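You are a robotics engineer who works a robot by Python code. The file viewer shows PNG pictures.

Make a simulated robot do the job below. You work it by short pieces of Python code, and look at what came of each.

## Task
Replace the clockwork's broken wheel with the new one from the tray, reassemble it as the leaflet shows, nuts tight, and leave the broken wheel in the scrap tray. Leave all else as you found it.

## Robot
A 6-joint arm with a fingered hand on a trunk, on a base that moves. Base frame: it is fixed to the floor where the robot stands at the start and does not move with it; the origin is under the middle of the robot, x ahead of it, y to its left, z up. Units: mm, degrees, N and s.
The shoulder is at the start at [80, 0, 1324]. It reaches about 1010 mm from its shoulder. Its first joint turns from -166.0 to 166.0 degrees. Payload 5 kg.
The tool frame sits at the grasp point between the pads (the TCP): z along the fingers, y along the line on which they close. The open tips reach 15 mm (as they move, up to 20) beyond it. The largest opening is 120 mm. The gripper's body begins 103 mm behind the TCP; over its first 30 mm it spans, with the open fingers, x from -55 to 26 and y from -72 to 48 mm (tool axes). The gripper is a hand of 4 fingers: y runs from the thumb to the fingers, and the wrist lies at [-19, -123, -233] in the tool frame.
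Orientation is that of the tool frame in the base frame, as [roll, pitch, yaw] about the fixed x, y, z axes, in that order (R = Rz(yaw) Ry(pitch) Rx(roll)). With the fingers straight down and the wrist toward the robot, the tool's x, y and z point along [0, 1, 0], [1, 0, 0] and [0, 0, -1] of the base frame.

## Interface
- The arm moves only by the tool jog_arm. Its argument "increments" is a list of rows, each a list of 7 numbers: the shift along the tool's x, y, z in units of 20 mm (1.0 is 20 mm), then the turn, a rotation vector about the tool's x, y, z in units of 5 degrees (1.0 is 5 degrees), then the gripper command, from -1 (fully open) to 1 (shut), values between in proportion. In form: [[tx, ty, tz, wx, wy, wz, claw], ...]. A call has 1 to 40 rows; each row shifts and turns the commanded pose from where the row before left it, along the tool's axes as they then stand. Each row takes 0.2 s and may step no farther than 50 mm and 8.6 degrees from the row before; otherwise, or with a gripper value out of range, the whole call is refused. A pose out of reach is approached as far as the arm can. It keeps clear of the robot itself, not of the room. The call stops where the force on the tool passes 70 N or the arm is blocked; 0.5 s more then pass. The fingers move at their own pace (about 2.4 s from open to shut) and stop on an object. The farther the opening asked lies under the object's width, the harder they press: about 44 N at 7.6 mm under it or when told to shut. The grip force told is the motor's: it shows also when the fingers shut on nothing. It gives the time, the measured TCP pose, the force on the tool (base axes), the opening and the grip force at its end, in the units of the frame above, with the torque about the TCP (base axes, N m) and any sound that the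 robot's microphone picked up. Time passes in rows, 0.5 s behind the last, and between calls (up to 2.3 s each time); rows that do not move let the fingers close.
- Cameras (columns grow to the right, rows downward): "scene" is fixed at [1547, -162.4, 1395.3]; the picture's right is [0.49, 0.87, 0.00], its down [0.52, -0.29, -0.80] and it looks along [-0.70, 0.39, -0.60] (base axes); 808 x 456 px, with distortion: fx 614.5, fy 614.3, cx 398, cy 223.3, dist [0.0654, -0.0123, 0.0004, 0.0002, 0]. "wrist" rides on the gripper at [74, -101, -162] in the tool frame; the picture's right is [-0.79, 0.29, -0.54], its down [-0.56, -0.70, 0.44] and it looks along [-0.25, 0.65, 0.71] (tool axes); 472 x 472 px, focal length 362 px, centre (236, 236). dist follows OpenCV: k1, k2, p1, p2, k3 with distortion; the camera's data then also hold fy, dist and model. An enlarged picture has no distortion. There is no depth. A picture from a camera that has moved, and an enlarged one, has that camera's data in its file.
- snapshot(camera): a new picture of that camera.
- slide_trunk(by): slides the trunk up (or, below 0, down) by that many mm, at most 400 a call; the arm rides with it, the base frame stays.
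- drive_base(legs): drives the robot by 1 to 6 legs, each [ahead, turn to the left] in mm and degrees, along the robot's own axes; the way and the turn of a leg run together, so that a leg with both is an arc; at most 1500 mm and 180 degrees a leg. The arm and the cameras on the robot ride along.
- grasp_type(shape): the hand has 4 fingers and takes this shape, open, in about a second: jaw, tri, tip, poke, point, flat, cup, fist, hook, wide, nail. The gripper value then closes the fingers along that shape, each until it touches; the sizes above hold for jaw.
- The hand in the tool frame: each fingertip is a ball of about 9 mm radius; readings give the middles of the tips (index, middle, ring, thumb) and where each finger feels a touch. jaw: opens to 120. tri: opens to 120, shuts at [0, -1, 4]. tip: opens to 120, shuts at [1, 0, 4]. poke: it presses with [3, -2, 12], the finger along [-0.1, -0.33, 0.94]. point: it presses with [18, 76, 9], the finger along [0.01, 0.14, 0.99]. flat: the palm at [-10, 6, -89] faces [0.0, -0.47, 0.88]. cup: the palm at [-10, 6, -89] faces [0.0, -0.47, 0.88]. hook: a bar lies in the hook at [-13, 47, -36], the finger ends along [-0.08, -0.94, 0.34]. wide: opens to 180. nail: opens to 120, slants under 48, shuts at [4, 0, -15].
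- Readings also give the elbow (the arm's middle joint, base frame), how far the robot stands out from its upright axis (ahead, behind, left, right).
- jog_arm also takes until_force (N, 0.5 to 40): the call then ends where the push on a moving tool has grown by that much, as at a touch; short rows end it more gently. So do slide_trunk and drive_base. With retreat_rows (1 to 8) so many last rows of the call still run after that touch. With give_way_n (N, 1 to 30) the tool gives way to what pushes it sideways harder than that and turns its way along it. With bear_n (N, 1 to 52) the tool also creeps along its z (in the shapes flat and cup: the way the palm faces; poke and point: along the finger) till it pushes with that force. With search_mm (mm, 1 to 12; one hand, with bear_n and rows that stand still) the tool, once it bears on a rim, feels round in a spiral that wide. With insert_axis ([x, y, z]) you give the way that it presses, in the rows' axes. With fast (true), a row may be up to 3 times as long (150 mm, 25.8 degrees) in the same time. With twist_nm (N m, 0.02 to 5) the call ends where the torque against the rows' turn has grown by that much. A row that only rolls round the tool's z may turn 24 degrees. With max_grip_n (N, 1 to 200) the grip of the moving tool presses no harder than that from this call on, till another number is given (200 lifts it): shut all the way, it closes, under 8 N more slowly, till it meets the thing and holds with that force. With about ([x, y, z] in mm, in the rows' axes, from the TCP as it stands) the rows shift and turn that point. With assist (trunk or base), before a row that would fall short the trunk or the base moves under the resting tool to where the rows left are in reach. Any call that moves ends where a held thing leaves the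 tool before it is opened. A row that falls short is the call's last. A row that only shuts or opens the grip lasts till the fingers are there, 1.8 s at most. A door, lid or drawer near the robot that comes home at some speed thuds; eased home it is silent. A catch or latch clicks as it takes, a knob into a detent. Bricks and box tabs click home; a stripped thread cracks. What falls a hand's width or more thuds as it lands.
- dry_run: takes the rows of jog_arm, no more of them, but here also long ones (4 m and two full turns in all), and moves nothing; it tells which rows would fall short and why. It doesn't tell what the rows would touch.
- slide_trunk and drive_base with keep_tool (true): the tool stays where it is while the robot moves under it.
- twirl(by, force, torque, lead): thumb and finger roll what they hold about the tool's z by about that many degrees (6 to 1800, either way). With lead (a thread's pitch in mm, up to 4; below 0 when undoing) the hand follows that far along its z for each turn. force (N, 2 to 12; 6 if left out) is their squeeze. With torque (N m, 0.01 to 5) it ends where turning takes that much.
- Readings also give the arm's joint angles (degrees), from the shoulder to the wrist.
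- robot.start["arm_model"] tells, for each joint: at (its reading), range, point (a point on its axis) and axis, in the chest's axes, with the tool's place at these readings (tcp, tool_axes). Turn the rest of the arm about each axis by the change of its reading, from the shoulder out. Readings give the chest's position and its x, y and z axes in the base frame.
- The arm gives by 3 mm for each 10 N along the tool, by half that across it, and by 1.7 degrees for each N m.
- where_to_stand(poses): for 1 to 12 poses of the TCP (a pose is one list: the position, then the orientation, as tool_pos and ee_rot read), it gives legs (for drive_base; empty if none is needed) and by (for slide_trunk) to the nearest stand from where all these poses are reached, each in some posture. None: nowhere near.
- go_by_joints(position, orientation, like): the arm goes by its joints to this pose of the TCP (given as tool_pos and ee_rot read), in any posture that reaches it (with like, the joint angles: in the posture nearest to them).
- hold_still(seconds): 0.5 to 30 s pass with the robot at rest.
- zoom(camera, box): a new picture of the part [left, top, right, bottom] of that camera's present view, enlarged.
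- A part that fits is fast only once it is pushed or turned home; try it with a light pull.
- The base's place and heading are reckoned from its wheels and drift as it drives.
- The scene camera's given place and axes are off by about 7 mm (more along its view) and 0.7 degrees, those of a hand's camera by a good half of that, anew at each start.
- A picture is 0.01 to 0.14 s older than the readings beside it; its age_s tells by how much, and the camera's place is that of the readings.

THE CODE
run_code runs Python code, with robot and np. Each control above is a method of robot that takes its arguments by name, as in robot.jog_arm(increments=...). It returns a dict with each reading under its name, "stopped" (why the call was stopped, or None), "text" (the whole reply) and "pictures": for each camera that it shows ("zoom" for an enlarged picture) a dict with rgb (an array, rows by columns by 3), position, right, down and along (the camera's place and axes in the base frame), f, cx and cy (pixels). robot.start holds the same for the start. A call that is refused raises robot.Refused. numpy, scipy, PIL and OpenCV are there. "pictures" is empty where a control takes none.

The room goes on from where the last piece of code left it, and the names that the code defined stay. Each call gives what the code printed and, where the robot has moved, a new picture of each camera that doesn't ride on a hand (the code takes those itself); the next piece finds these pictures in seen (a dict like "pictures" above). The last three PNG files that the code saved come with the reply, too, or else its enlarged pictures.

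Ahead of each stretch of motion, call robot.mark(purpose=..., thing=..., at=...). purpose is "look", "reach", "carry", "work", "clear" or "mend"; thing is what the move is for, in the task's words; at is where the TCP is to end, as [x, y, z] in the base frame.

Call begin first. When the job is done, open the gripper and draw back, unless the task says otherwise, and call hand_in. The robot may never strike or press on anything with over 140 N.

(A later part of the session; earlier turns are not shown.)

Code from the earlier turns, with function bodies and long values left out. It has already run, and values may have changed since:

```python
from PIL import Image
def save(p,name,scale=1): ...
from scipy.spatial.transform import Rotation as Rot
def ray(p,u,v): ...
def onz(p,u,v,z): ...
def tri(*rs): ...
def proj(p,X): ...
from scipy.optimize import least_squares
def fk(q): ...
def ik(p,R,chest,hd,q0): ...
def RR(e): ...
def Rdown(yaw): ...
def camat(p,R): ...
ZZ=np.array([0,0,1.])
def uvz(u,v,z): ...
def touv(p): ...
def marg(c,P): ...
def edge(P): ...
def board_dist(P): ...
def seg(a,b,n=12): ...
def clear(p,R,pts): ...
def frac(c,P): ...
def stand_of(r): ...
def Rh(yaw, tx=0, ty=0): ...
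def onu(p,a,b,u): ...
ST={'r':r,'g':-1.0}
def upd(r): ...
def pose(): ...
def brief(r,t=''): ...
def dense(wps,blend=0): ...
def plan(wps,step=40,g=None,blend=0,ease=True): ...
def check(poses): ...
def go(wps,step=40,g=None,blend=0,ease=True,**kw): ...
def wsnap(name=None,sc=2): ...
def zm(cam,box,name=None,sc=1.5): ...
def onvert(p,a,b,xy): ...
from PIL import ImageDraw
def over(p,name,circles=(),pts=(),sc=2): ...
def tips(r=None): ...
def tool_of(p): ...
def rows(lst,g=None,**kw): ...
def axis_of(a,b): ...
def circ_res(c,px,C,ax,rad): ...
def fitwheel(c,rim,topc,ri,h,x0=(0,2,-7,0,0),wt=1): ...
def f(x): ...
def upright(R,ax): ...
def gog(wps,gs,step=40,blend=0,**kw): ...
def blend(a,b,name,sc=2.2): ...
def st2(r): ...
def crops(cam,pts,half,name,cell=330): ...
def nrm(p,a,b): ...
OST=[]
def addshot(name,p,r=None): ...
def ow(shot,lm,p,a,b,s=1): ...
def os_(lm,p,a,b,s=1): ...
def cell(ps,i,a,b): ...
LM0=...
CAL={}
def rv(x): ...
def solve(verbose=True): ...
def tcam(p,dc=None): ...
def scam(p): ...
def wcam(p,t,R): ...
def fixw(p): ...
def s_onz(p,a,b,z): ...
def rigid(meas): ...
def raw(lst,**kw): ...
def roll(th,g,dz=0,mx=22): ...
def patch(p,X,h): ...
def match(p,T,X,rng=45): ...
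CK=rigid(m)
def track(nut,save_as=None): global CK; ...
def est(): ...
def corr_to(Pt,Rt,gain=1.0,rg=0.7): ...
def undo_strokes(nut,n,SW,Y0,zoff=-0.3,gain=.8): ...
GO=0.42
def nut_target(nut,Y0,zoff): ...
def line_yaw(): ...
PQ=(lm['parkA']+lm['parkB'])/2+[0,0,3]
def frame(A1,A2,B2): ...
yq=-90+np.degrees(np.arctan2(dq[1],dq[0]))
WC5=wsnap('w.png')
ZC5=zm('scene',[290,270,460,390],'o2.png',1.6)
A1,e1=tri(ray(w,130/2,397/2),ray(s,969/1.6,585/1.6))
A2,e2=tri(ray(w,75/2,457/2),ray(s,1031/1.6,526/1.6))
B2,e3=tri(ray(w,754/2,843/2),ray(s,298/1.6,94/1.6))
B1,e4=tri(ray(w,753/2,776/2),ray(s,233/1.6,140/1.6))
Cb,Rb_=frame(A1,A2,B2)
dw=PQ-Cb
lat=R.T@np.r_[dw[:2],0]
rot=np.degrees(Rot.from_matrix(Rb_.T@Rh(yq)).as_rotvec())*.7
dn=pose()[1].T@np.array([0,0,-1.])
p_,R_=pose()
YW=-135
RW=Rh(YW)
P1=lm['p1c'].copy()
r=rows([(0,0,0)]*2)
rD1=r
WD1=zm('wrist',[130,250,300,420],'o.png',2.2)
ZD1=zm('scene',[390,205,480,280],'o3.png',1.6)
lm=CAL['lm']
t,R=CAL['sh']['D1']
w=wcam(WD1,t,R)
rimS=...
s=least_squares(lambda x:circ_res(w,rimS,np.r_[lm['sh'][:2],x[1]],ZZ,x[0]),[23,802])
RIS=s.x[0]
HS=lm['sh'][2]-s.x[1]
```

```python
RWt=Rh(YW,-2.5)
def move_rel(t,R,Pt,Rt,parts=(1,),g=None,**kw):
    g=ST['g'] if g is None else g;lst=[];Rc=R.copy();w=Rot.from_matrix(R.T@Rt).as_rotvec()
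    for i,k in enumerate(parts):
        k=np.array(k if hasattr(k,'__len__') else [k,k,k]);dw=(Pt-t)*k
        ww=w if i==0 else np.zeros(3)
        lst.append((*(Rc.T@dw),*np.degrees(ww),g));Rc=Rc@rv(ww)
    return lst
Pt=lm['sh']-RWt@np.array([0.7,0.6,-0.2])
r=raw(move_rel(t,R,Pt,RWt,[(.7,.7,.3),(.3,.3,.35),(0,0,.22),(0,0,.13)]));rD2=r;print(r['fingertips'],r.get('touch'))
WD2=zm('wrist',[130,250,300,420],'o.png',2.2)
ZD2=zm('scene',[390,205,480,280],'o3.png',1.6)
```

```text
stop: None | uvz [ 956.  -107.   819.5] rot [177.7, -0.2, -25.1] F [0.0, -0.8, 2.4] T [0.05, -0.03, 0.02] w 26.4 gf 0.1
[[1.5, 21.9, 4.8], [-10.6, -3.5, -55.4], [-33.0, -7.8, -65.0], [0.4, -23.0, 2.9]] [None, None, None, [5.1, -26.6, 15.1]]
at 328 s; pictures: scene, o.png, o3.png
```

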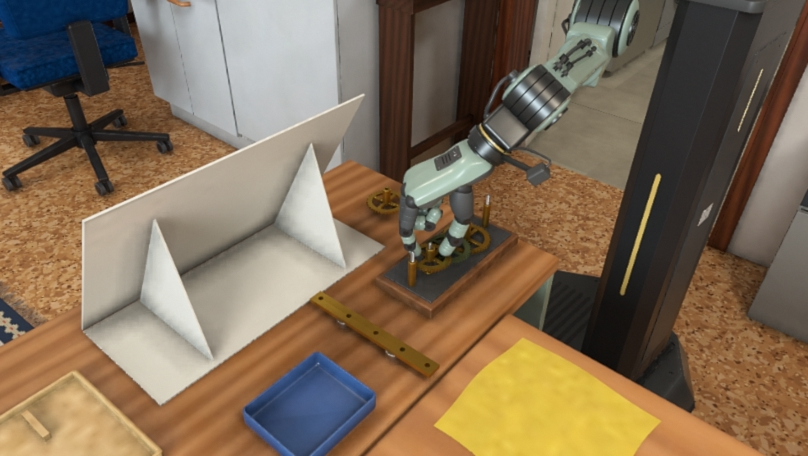

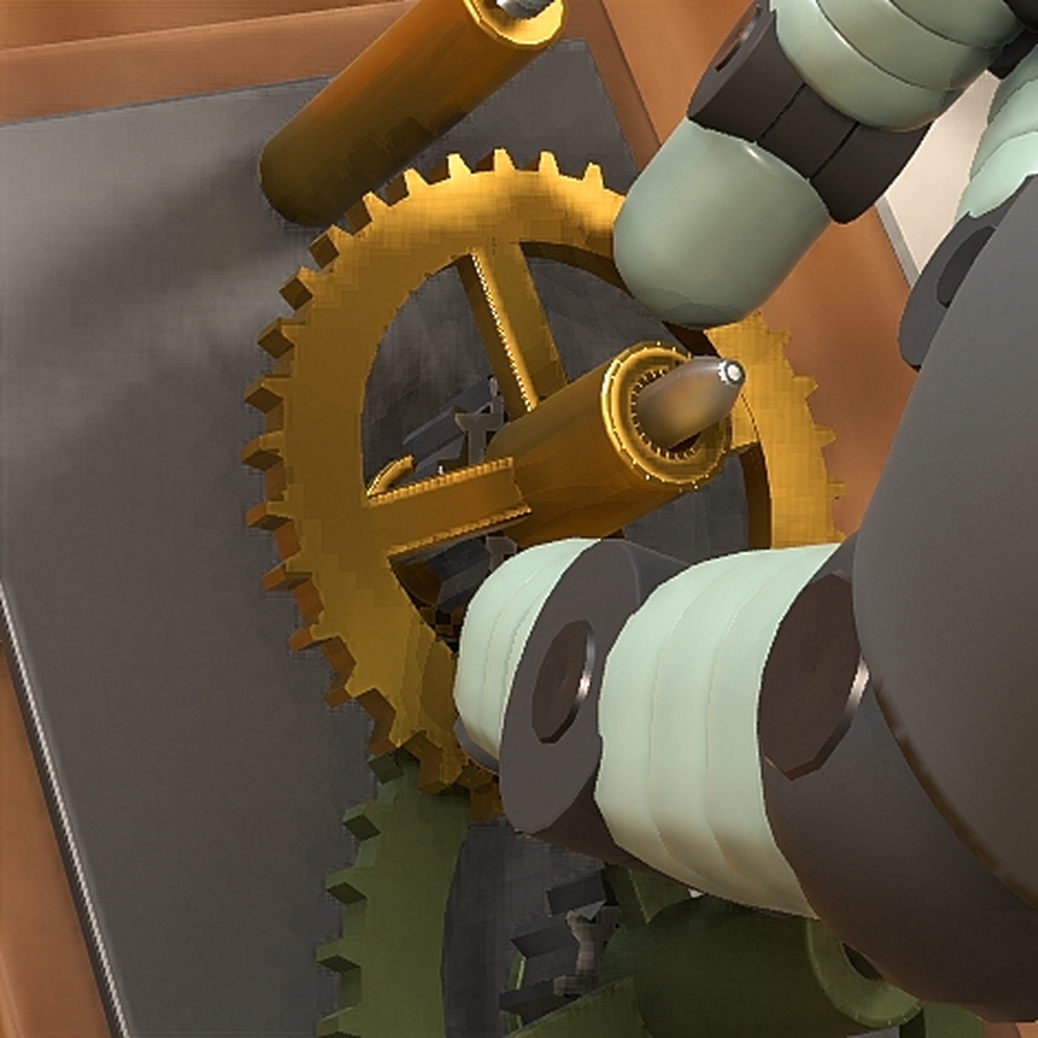

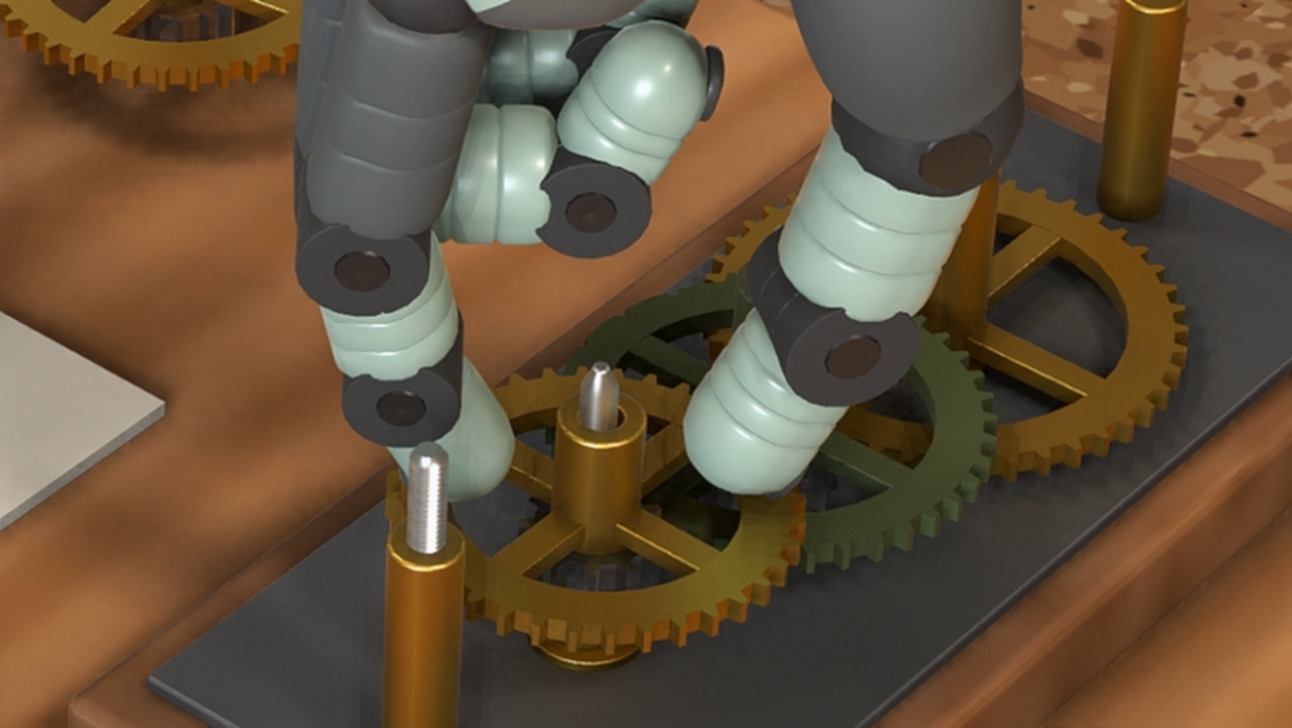

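```python
addshot('D2',WD2,rD2);ow('D2','p1c',WD2,735/2.2,372/2.2)
OST.append(('D2',np.array([0.8,22.2,4.8]),nrm(ZD2,461/1.6,446/1.6),0.0008));OST.append(('D2',np.array([0.3,-22.8,3.1]),nrm(ZD2,746/1.6,432/1.6),0.0008))
solve(False);lm=CAL['lm'];t,R=CAL['sh']['D2'];h=R.T@(lm['sh']-t);print(h,touv(t))
r=raw([(h[0]-.7,h[1]-.6,-1.6,0.8,0,0,.55),(0,0,0,0,0,0,.55)]);print(r.get('touch'))
if not r.get('touch'):
    r=raw([(0,0,0,0,0,0,1)],max_grip_n=10);print(r['fingertips'],r.get('touch'))
WD3=zm('wrist',[130,250,300,420],'o.png',2.2)
ZD3=zm('scene',[390,205,480,280],'o3.png',1.6)
```

```text
[ 0.5  1.1 -0.2] [ 956.1 -108.1  819.3]
 stop: None | uvz [ 954.3 -106.6  819. ] rot [178.3, 0.3, -25.1] F [-0.2, 0.3, 1.7] T [0.0, 0.01, -0.03] w 27.3 gf 0.1
None
 stop: None | uvz [ 954.9 -107.   819.9] rot [178.3, 0.3, -25.1] F [-1.9, -1.0, 0.0] T [-0.01, 0.01, -0.01] w 9.1 gf 9.3
[[1.4, 12.7, 4.8], [-11.1, -4.9, -62.9], [-33.1, -8.1, -71.4], [-0.1, -15.1, 3.1]] [[1.8, 6.5, 5.6], None, None, [1.4, -6.8, 2.4]]
at 331 s; pictures: scene, o.png, o3.png
```

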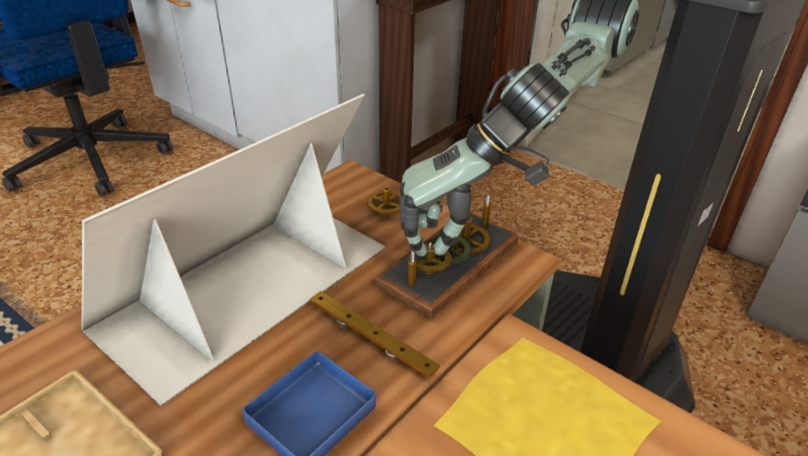

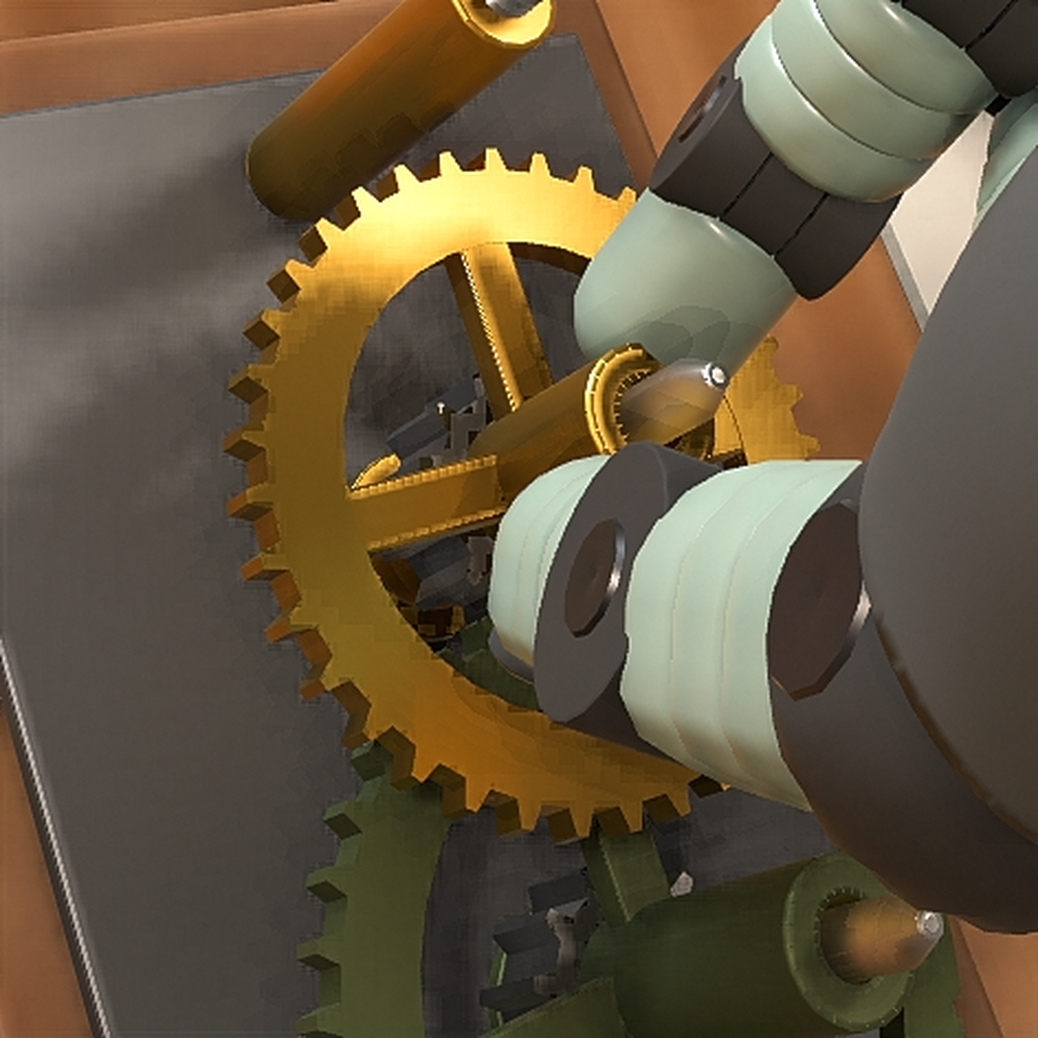

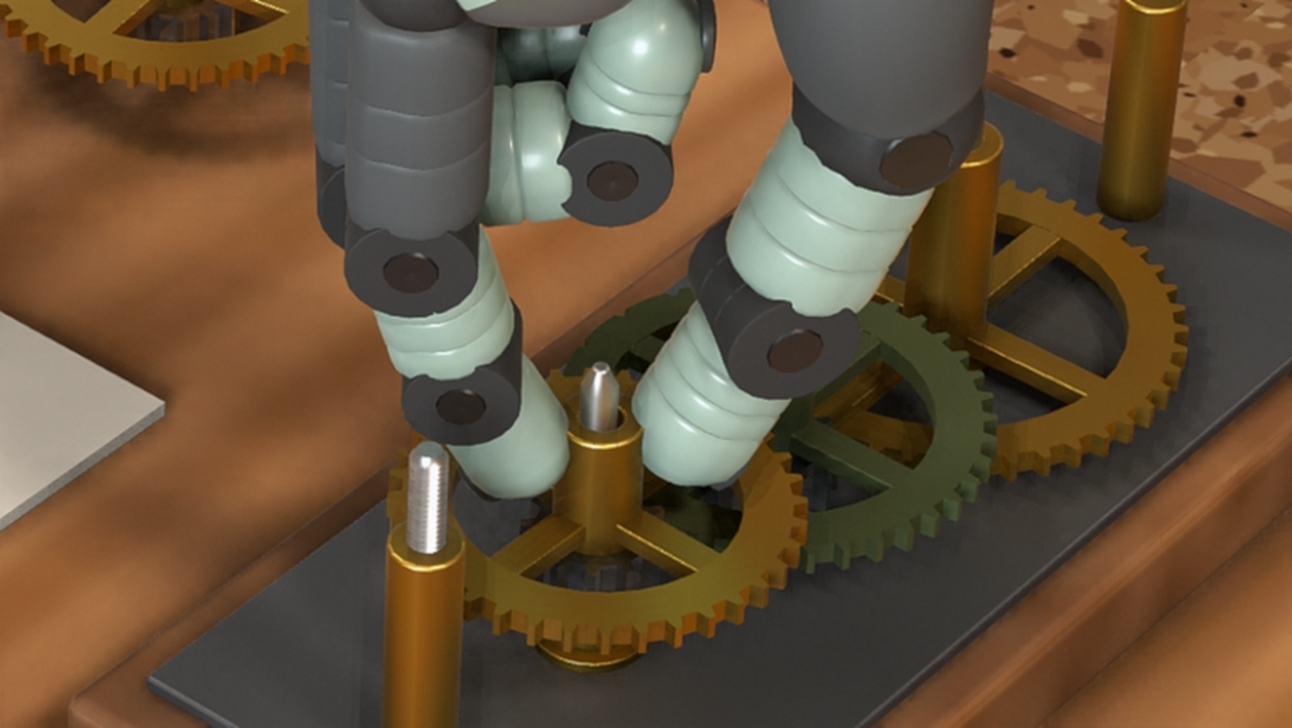

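```python
print(ST['r']['text'])
print(touv(pose()[0]),touv(est()[0]))
print({k:np.round(touv(v),1) for k,v in CK.items()})
print({k:np.round(touv(v),1) for k,v in CAL['lm'].items()})
s=robot.snapshot(camera='scene')['pictures']['scene'];save(s,'s0.png',1.5)
w=wsnap('w0.png',2)
z=zm('scene',[290,200,480,390],'z0.png',1.5)
```

```text
time: 330.6
tool_pos: [933.7, 225.9, 819.9]
ee_rot: [178.3, 0.3, -25.1]
wrist_force: [-1.9, -1.0, 0.0]
mean force: [-0.56, -0.64, 0.09]
ft_torque: [-0.01, 0.01, -0.01]
width: 9.1
finger_force: 9.3
shape: tip
fingertips: [[1.4, 12.7, 4.8], [-11.1, -4.9, -62.9], [-33.1, -8.1, -71.4], [-0.1, -15.1, 3.1]]
touch: [[1.8, 6.5, 5.6], -, -, [1.4, -6.8, 2.4]]
joint angles: [-104.9, 9.3, 0.0, 87.5, -32.5, -75.3, 58.2]
elbow: [797.2, 647.5, 1048.5]
joints allow a turn about the tool's z of: [100.0, -180.0]
trunk travel left (down, up): [-723.0, 117.0]
robot x, y, heading: [821.8, 755.9, -164.1]
stands out: [296.0, 296.0, 591.0, 338.0]
chest position: [820.4, 756.0, 1443.2]
chest axes: [[-0.9617, -0.274, 0.0], [0.274, -0.9617, -0.0002], [0.0, -0.0002, 1.0]]
[ 954.9 -107.   819.9] [ 955.3 -107.8  820.2]
{'nutA': array([ 955.2, -151.9,  840.7]), 'p1': array([ 955.5, -110. ,  829.4]), 'p2': array([955.8, -62.8, 829.5]), 'p3': array([956.2, -11.8, 829.5]), 'nutB': array([956.5,  44.4, 840.7]), 'plate': array([1002.6,   55.8,  775.4])}
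{'nutA': array([ 954.7, -155.4,  840.8]), 'p1': array([ 953.3, -113.7,  829.6]), 'p2': array([951.9, -66.7, 829.6]), 'p3': array([950.4, -15.8, 829.7]), 'nutB': array([948.7,  40.1, 840.8]), 'newhub': array([774.6,  -0.7, 793.4]), 'stand': array([848.2, -87.9, 752.6]), 'plate': array([993.9,  53.2, 775.6]), 'gus': array([ 837.3, -170.2,  752.6]), 'h10': array([766.8,  73.2, 865.1]), 'h27': array([773.8,  -1. , 793.5]), 'nutB2': array([961.3,  40.2, 840.9]), 'parkB': array([1012.1, -256.8,  764.4]), 'nutA3': array([ 955.1, -151.4,  840.8]), 'parkA': array([ 921. , -258.5,  764.3]), 'studA': array([ 955.2, -151.3,  838.6]), 'p1c': array([ 955.5, -109.4,  829.6]), 'p2c': array([955.7, -62.4, 829.6]), 'bA1': array([ 944.4, -163.3,  826.8]), 'bA2': array([ 966.3, -163.3,  826.8]), 'sh': array([ 955.7, -109.2,  819.6])}
at 331 s; pictures: s0.png, w0.png, z0.png
```

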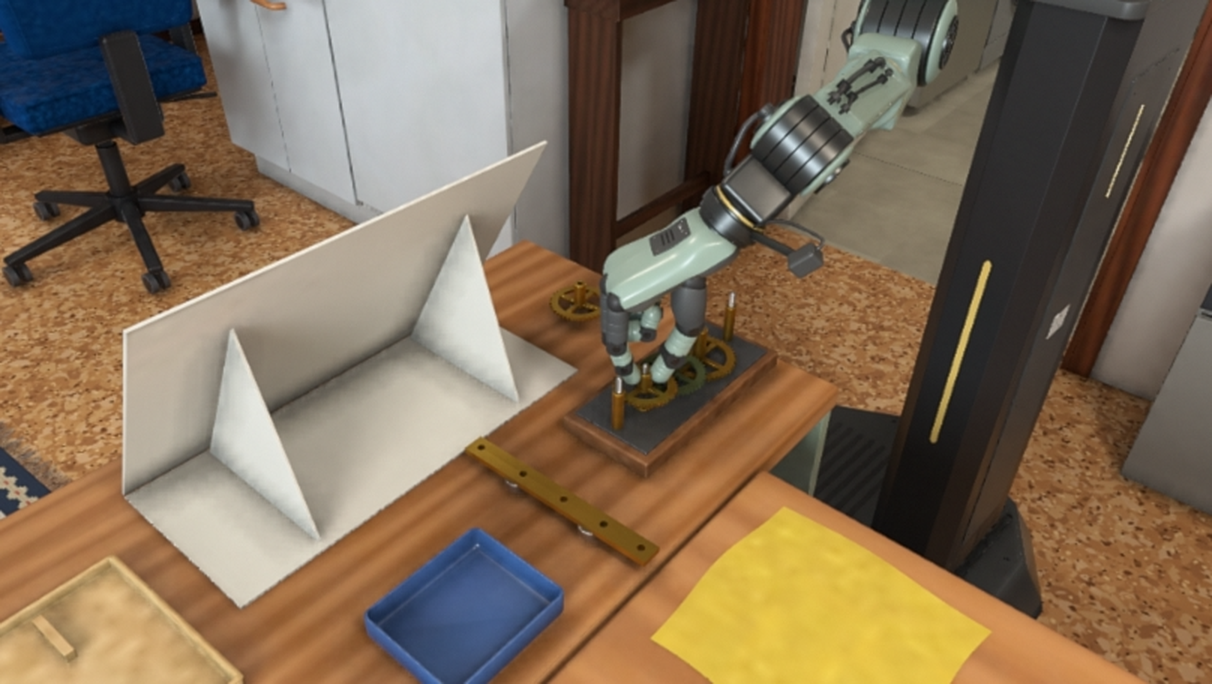

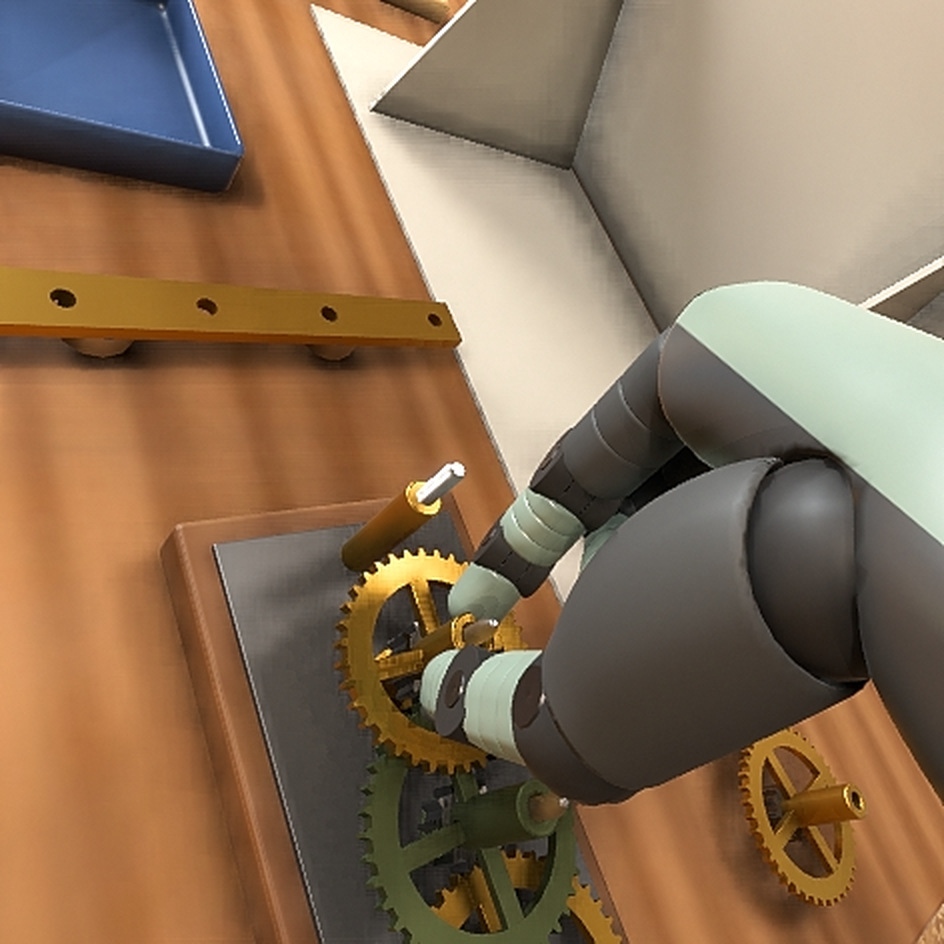

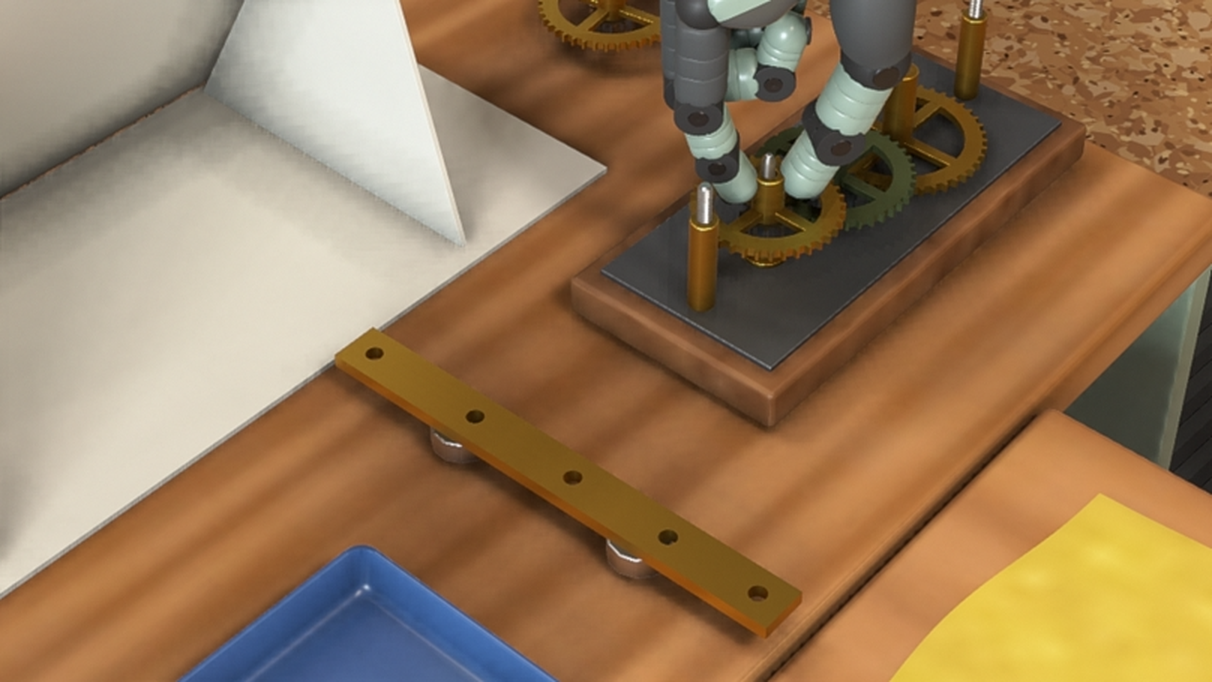

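```python
t,R=pose();SW_GRIP=est()
robot.mark(purpose='carry',thing='small wheel',at=[float(x) for x in uvz(860,-20,794)])
up=R.T@np.array([0,0,1.])
r=rows([tuple(up*d) for d in (2,4,6,8,10,10,10,10,6)],g=1,until_force=5,max_grip_n=10)
print(r['touch'],r['fingertips'],r.get('sound'))
w=zm('wrist',[130,250,300,420],'w0.png',2);z=zm('scene',[385,195,485,285],'z0.png',1.5)
```

```text
stop: None | uvz [ 953.6 -108.7  887.2] rot [178.3, 0.3, -25.1] F [-0.1, 0.0, -1.3] T [0.0, 0.04, 0.01] w 9.2 gf 9.9
[[1.2, 4.9, 5.9], None, None, [2.0, -6.5, 3.9]] [[1.6, 11.6, 5.1], [-11.2, -2.1, -69.6], [-33.0, -5.8, -77.1], [1.1, -15.4, 3.5]] None
at 334 s; pictures: scene, w0.png, z0.png
```

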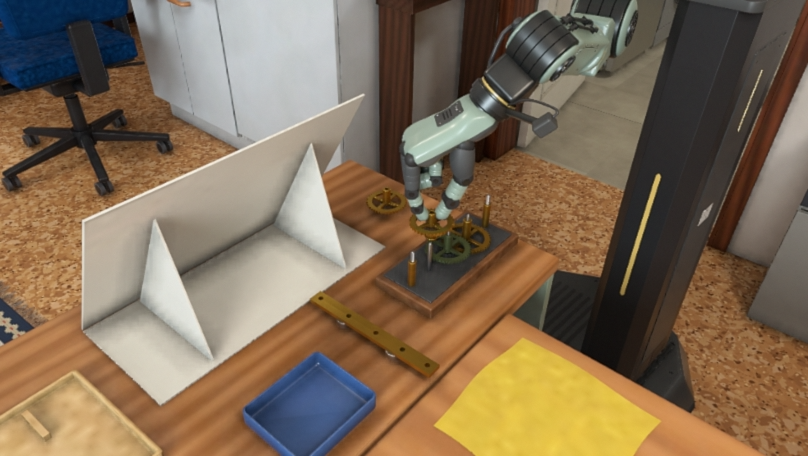

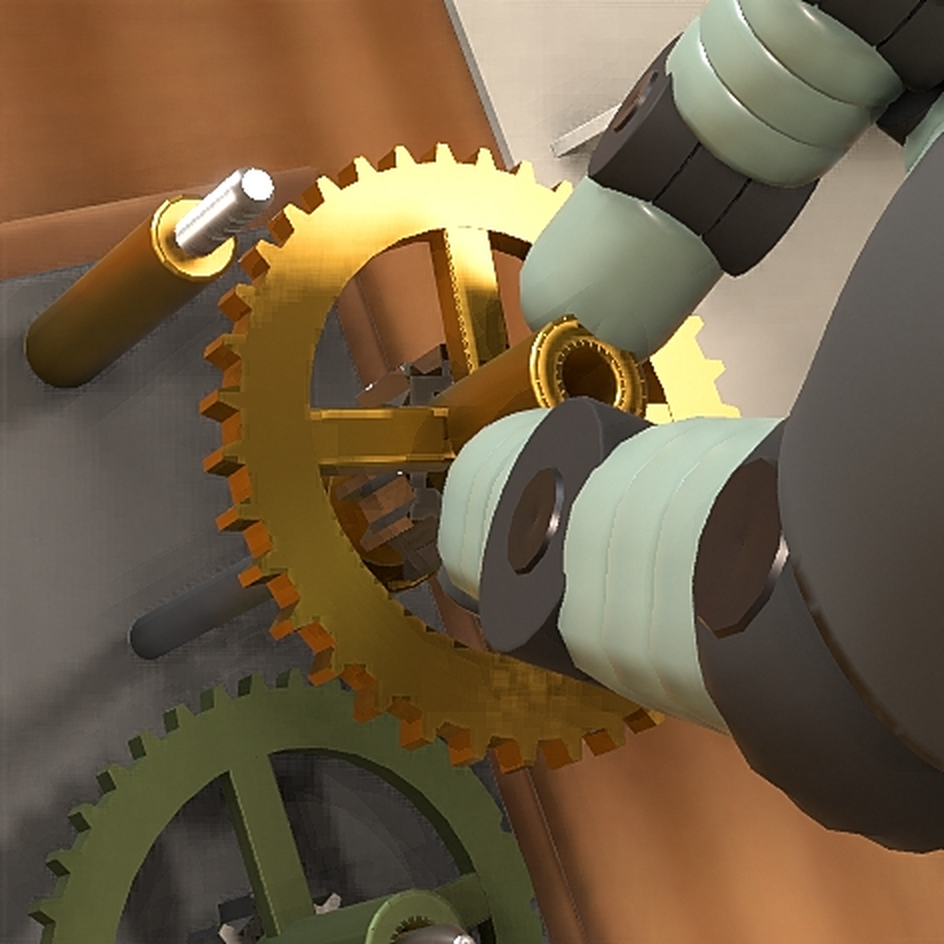

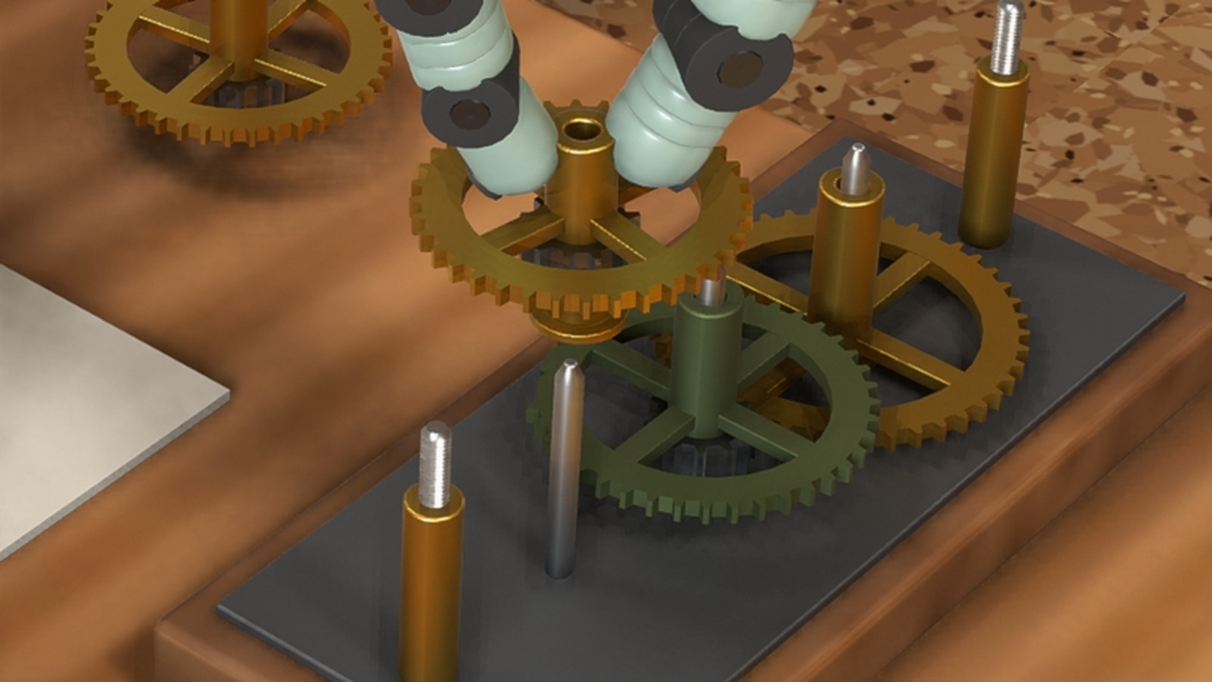

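```python
rim=np.array([(430,231),(385,247),(350,278),(320,335),(310,400),(317,475),(340,535),(385,593),(495,232),(530,243)])/2
x,res=fitwheel(tcam(w),rim,(588/2,372/2),RIS,HS,x0=(1,0,0,0,0));print(x,res)
t,R=est();ax=axis_of(*x[3:5]);print('axis world',touv(R@ax),'top',touv(t+R@x[:3]),'foot',touv(t+R@(x[:3]+44.5*ax)))
c=tcam(w)
im=Image.fromarray(w['rgb']).resize((944,944),Image.LANCZOS);d=ImageDraw.Draw(im)
def drawcirc(d,c,C,ax,rad,sc,col=(255,0,0)):
    a=np.cross(ax,[1,0.1,0]);a/=np.linalg.norm(a);b=np.cross(ax,a)
    d.line([tuple(proj(c,C+rad*(a*np.cos(t)+b*np.sin(t)))*sc) for t in np.linspace(0,2*np.pi,80)],fill=col)
drawcirc(d,c,x[:3]+HS*ax,ax,RIS,2);drawcirc(d,c,x[:3],ax,7,2);drawcirc(d,c,x[:3]+HS*ax,ax,33.5,2,(0,255,255));im.save('w0.png')
zs=scam(z);im=Image.fromarray(z['rgb']).resize((1212,684),Image.LANCZOS);d=ImageDraw.Draw(im)
T=t+R@x[:3];A=R@ax
drawcirc(d,zs,T,A,7,1.5);drawcirc(d,zs,T+HS*A,A,RIS,1.5);drawcirc(d,zs,T+44.5*A,A,8,1.5);drawcirc(d,zs,T+44.5*A,A,11,1.5,(0,255,255));im.save('z0.png')
```

```text
[ 3.1 -1.  -1.5 -2.6 -4.1] [ 0.1  0.2  0.  -0.3 -0.4 -0.   0.3  0.2 -0.  -0.1 -0.1  0.2 -0.2]
axis world [-0.   0.1 -1. ] top [ 957.9 -111.   888.5] foot [ 957.7 -108.1  844.1]
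at 334 s; pictures: w0.png, z0.png
```

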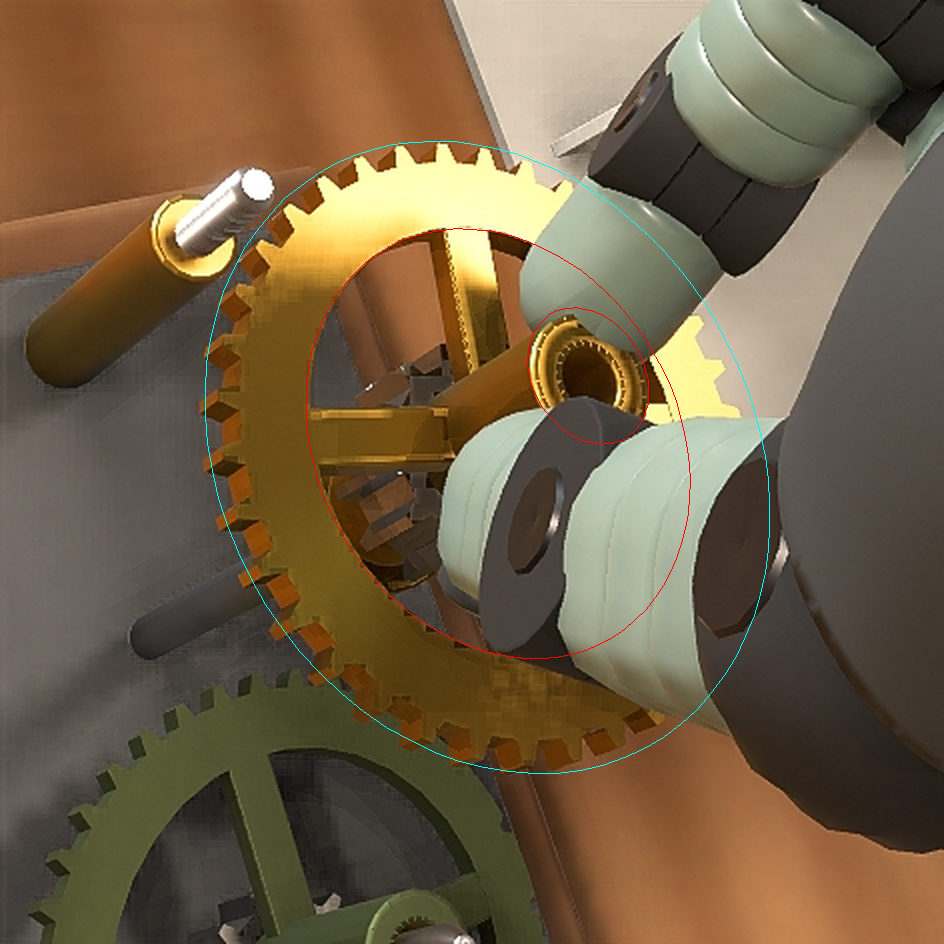

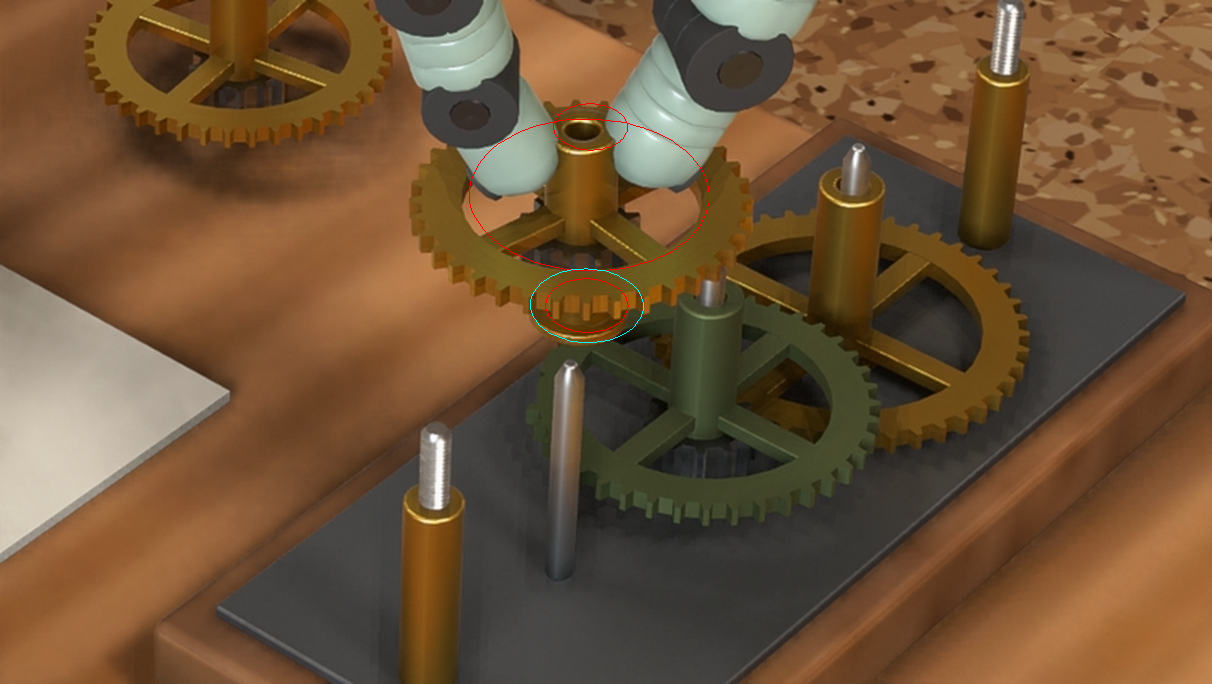

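```python
def fit2(w,rimw,topw,z,rims,tops,t,R,ri,h,x0=(1,0,0,0,0),free_ri=False):
    cw=tcam(w);cs=scam(z)
    def f(x):
        ax=axis_of(*x[3:5]);T=x[:3];rr=ri+x[8];hh=h+x[9]
        o,d=ray(cw,*topw);a=np.r_[circ_res(cw,rimw,T+hh*ax,ax,rr),2*np.cross(T-o,d)]
        Tw=t+x[5:8]+R@T;A=R@ax;o,d=ray(cs,*tops)
        b=np.r_[circ_res(cs,rims,Tw+hh*A,A,rr),2*np.cross(Tw-o,d)]
        return np.r_[a,b,x[5:8]*.25,x[8:10]*(0.05 if free_ri else 10)]
    s=least_squares(f,np.r_[x0,0,0,0,0,0]);return s.x,s.fun
rims=np.array([(462,200),(470,224),(497,250),(540,266),(580,270),(630,265),(675,245),(697,215),(699,195)])/1.5
for fr in (False,True):
    x,res=fit2(w,rim,(588/2,372/2),z,rims,(582/1.5,131/1.5),t,R,RIS,HS,free_ri=fr);print(np.round(x,2),np.round(res,2))
    ax=axis_of(*x[3:5]);print('axis world',np.round(touv(R@ax)*57.3,1),'top',touv(t+x[5:8]+R@x[:3]))
im=Image.fromarray(z['rgb']).resize((1212,684),Image.LANCZOS);d=ImageDraw.Draw(im)
T=t+x[5:8]+R@x[:3];A=R@ax
drawcirc(d,zs,T,A,6,1.5);drawcirc(d,zs,T+(HS+x[9])*A,A,RIS+x[8],1.5);drawcirc(d,zs,T+44*A,A,9.5,1.5,(0,255,255));im.save('z0.png')
```

```text
[ 2.4  0.   0.4 -1.1 -4.2 -1.2  0.3 -0.  -0.  -0. ] [-0.1 -0.  -0.2 -0.3 -0.3  0.1  0.5  0.4 -0.1 -0.  -0.5  0.2 -0.3 -0.1
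 -0.1  0.  -0.3 -0.5 -0.2  0.1 -0.2 -0.3 -0.3 -0.6 -0.1 -0.3  0.1 -0.
 -0.1 -0.1]
axis world [  0.8   2.7 -57.2] top [ 955.6 -110.6  886.6]
[ 3.1 -0.9 -1.1 -1.3 -4.2 -0.8 -1.2 -0.4 -0.2 -0.2] [-0.1  0.  -0.1 -0.3 -0.3  0.2  0.5  0.5 -0.1 -0.  -0.5  0.  -0.2  0.1
  0.1  0.2 -0.2 -0.4 -0.1  0.2  0.  -0.1 -0.1 -0.3 -0.1 -0.2 -0.3 -0.1
 -0.  -0. ]
axis world [  0.7   2.9 -57.2] top [ 956.7 -112.   887.6]
at 334 s; pictures: z0.png
```

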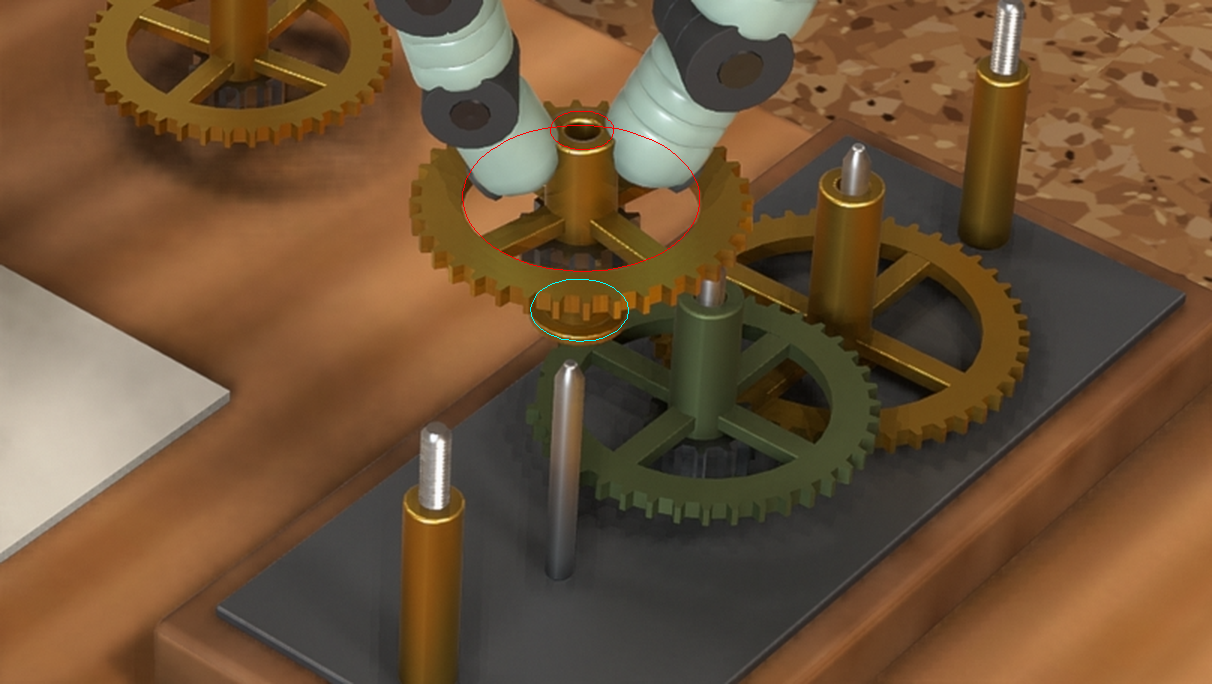

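```python
SWH=np.array([2.7,-.4,-.3]);SWA=axis_of(-1.2,-4.2)
t0,R0=pose()
Rt=upright(R0,SWA);Pt=uvz(861,-20,793.5)-Rt@SWH
wps=[(Pt+uvz(35,-33,95),Rt),(Pt+[0,0,70],Rt),(Pt+[0,0,9],Rt)]
rw,ps=plan(wps,30,1,25);check(ps);print(robot.dry_run(increments=rw)['text'])
print([np.round(touv(p)) for p,_ in ps])
```

```text
err,clear,elbow,wrist [(0, 58, 99, -84), (0, 42, 103, -82), (0, 31, 107, -80), (0, 29, 109, -78), (0, 36, 110, -75), (0, 45, 107, -70), (0, 54, 102, -66), (0, 58, 100, -65)]
every row is in reach
fingertips at the last pose, as now bent (base frame): [[811.0, 264.0, 797.0], [806.0, 287.0, 869.0], [787.0, 300.0, 877.0], [822.0, 289.0, 797.0]]
[array([944., -99., 887.]), array([924., -80., 888.]), array([904., -60., 887.]), array([884., -42., 880.]), array([867., -26., 866.]), array([859., -18., 841.]), array([859., -18., 813.]), array([859., -18., 802.])]
at 334 s; pictures: scene
```

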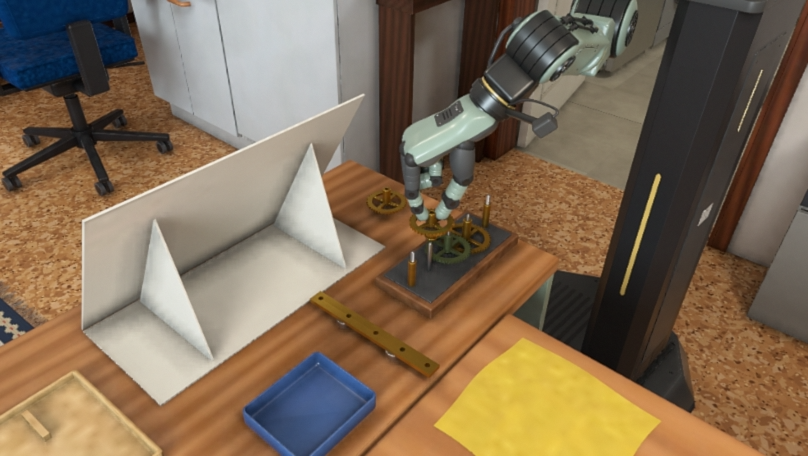

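```python
r=go(wps,30,1,25)
print(r['touch'])
if not r['stopped']:
    t,R=pose();dn=R.T@np.array([0,0,-1.])
    r=rows([tuple(dn*d) for d in (3,2.5,2,1.5,1.2,1.2,1.2,1.2,1.2)],g=1,until_force=2)
    print(r['touch'])
w=zm('wrist',[130,250,300,420],'w0.png',2);z=zm('scene',[360,180,460,270],'z0.png',1.5)
```

```text
stop: None | uvz [861.2 -21.6 800.9] rot [175.8, -1.5, -24.8] F [0.0, -0.8, -0.7] T [0.06, 0.03, -0.01] w 9.2 gf 10.2
[[1.0, 6.5, 4.9], None, None, [1.5, -7.7, 2.9]]
 stop: stopped in row 5: the force on the tool changed by as much as was asked; the commanded pose now lies on the row's line, as far along as the tool got | uvz [861.  -19.8 795.6] rot [175.8, -1.5, -24.8] F [0.6, 0.2, 0.4] T [-0.02, 0.04, 0.01] w 10.6 gf 10.2
[[0.3, 6.2, 4.9], None, None, [1.9, -7.0, 3.4]]
at 337 s; pictures: scene, w0.png, z0.png
```

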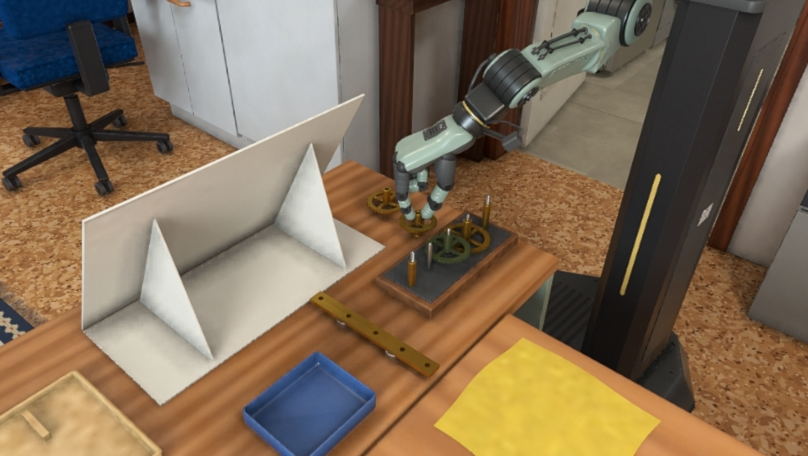

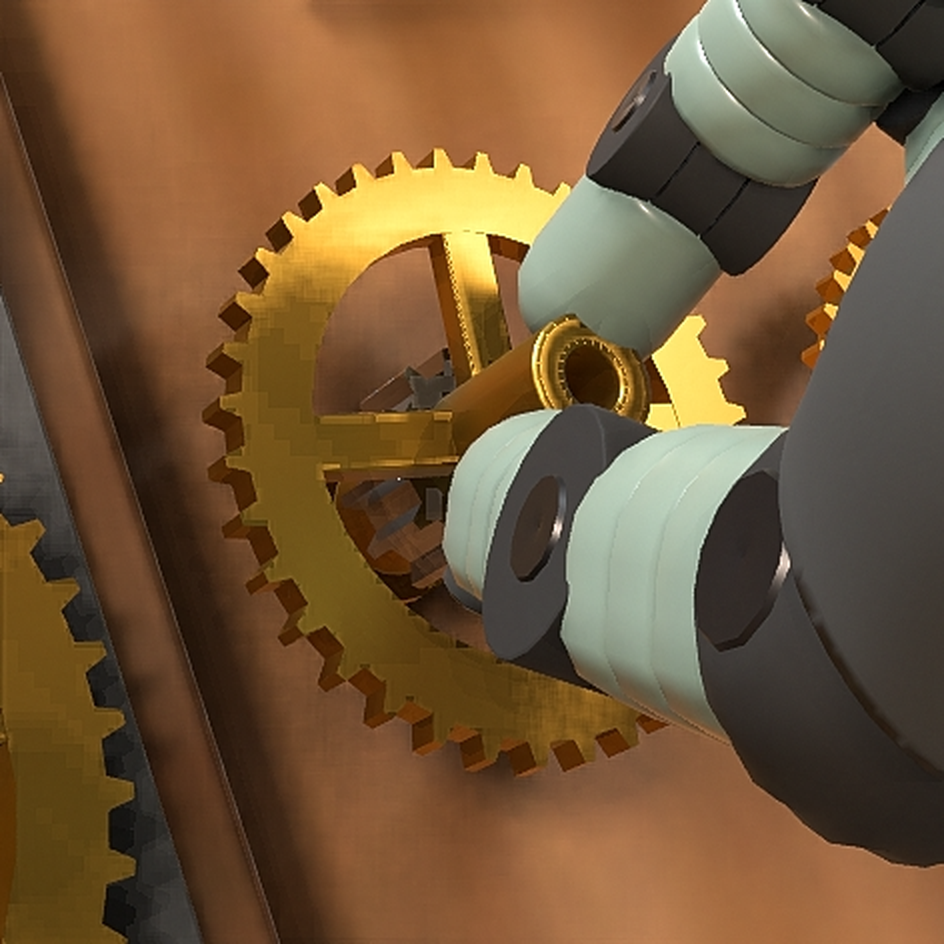

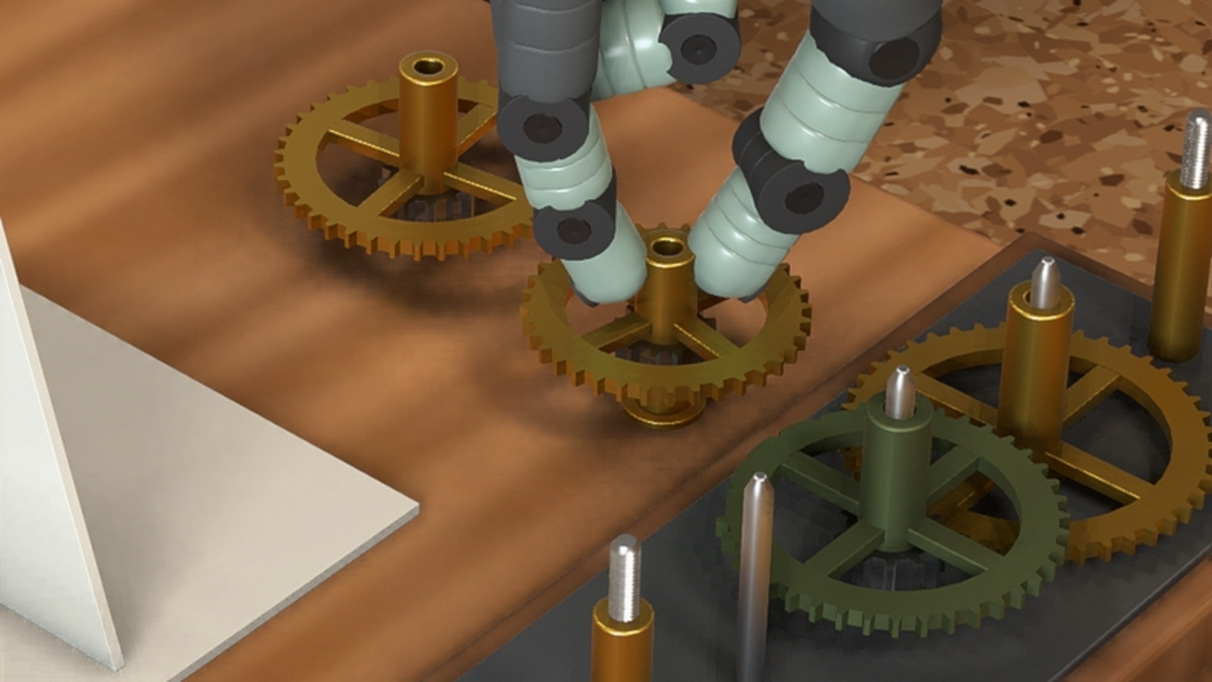

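```python
SW_PARK=est();print(touv(SW_PARK[0]))
print('small hub top',touv(s_onz(z,668/1.5,247/1.5,794.5)),'new hub',touv(s_onz(z,429/1.5,66/1.5,793.4)))
for n,(a,b) in dict(p1=(760,477),p2=(902,370),p3=(1047,261)).items(): print(n,touv(s_onz(z,a/1.5,b/1.5,829.5)))
zt=zm('scene',[225,340,395,456],'z0.png',1.5)
```

```text
[862.3 -20.  795.5]
small hub top [863.6 -21.6 794.5] new hub [774.4  -0.5 793.4]
p1 [ 955.6 -109.5  829.5]
p2 [955.8 -62.6 829.5]
p3 [956.  -11.7 829.5]
at 337 s; pictures: z0.png
```

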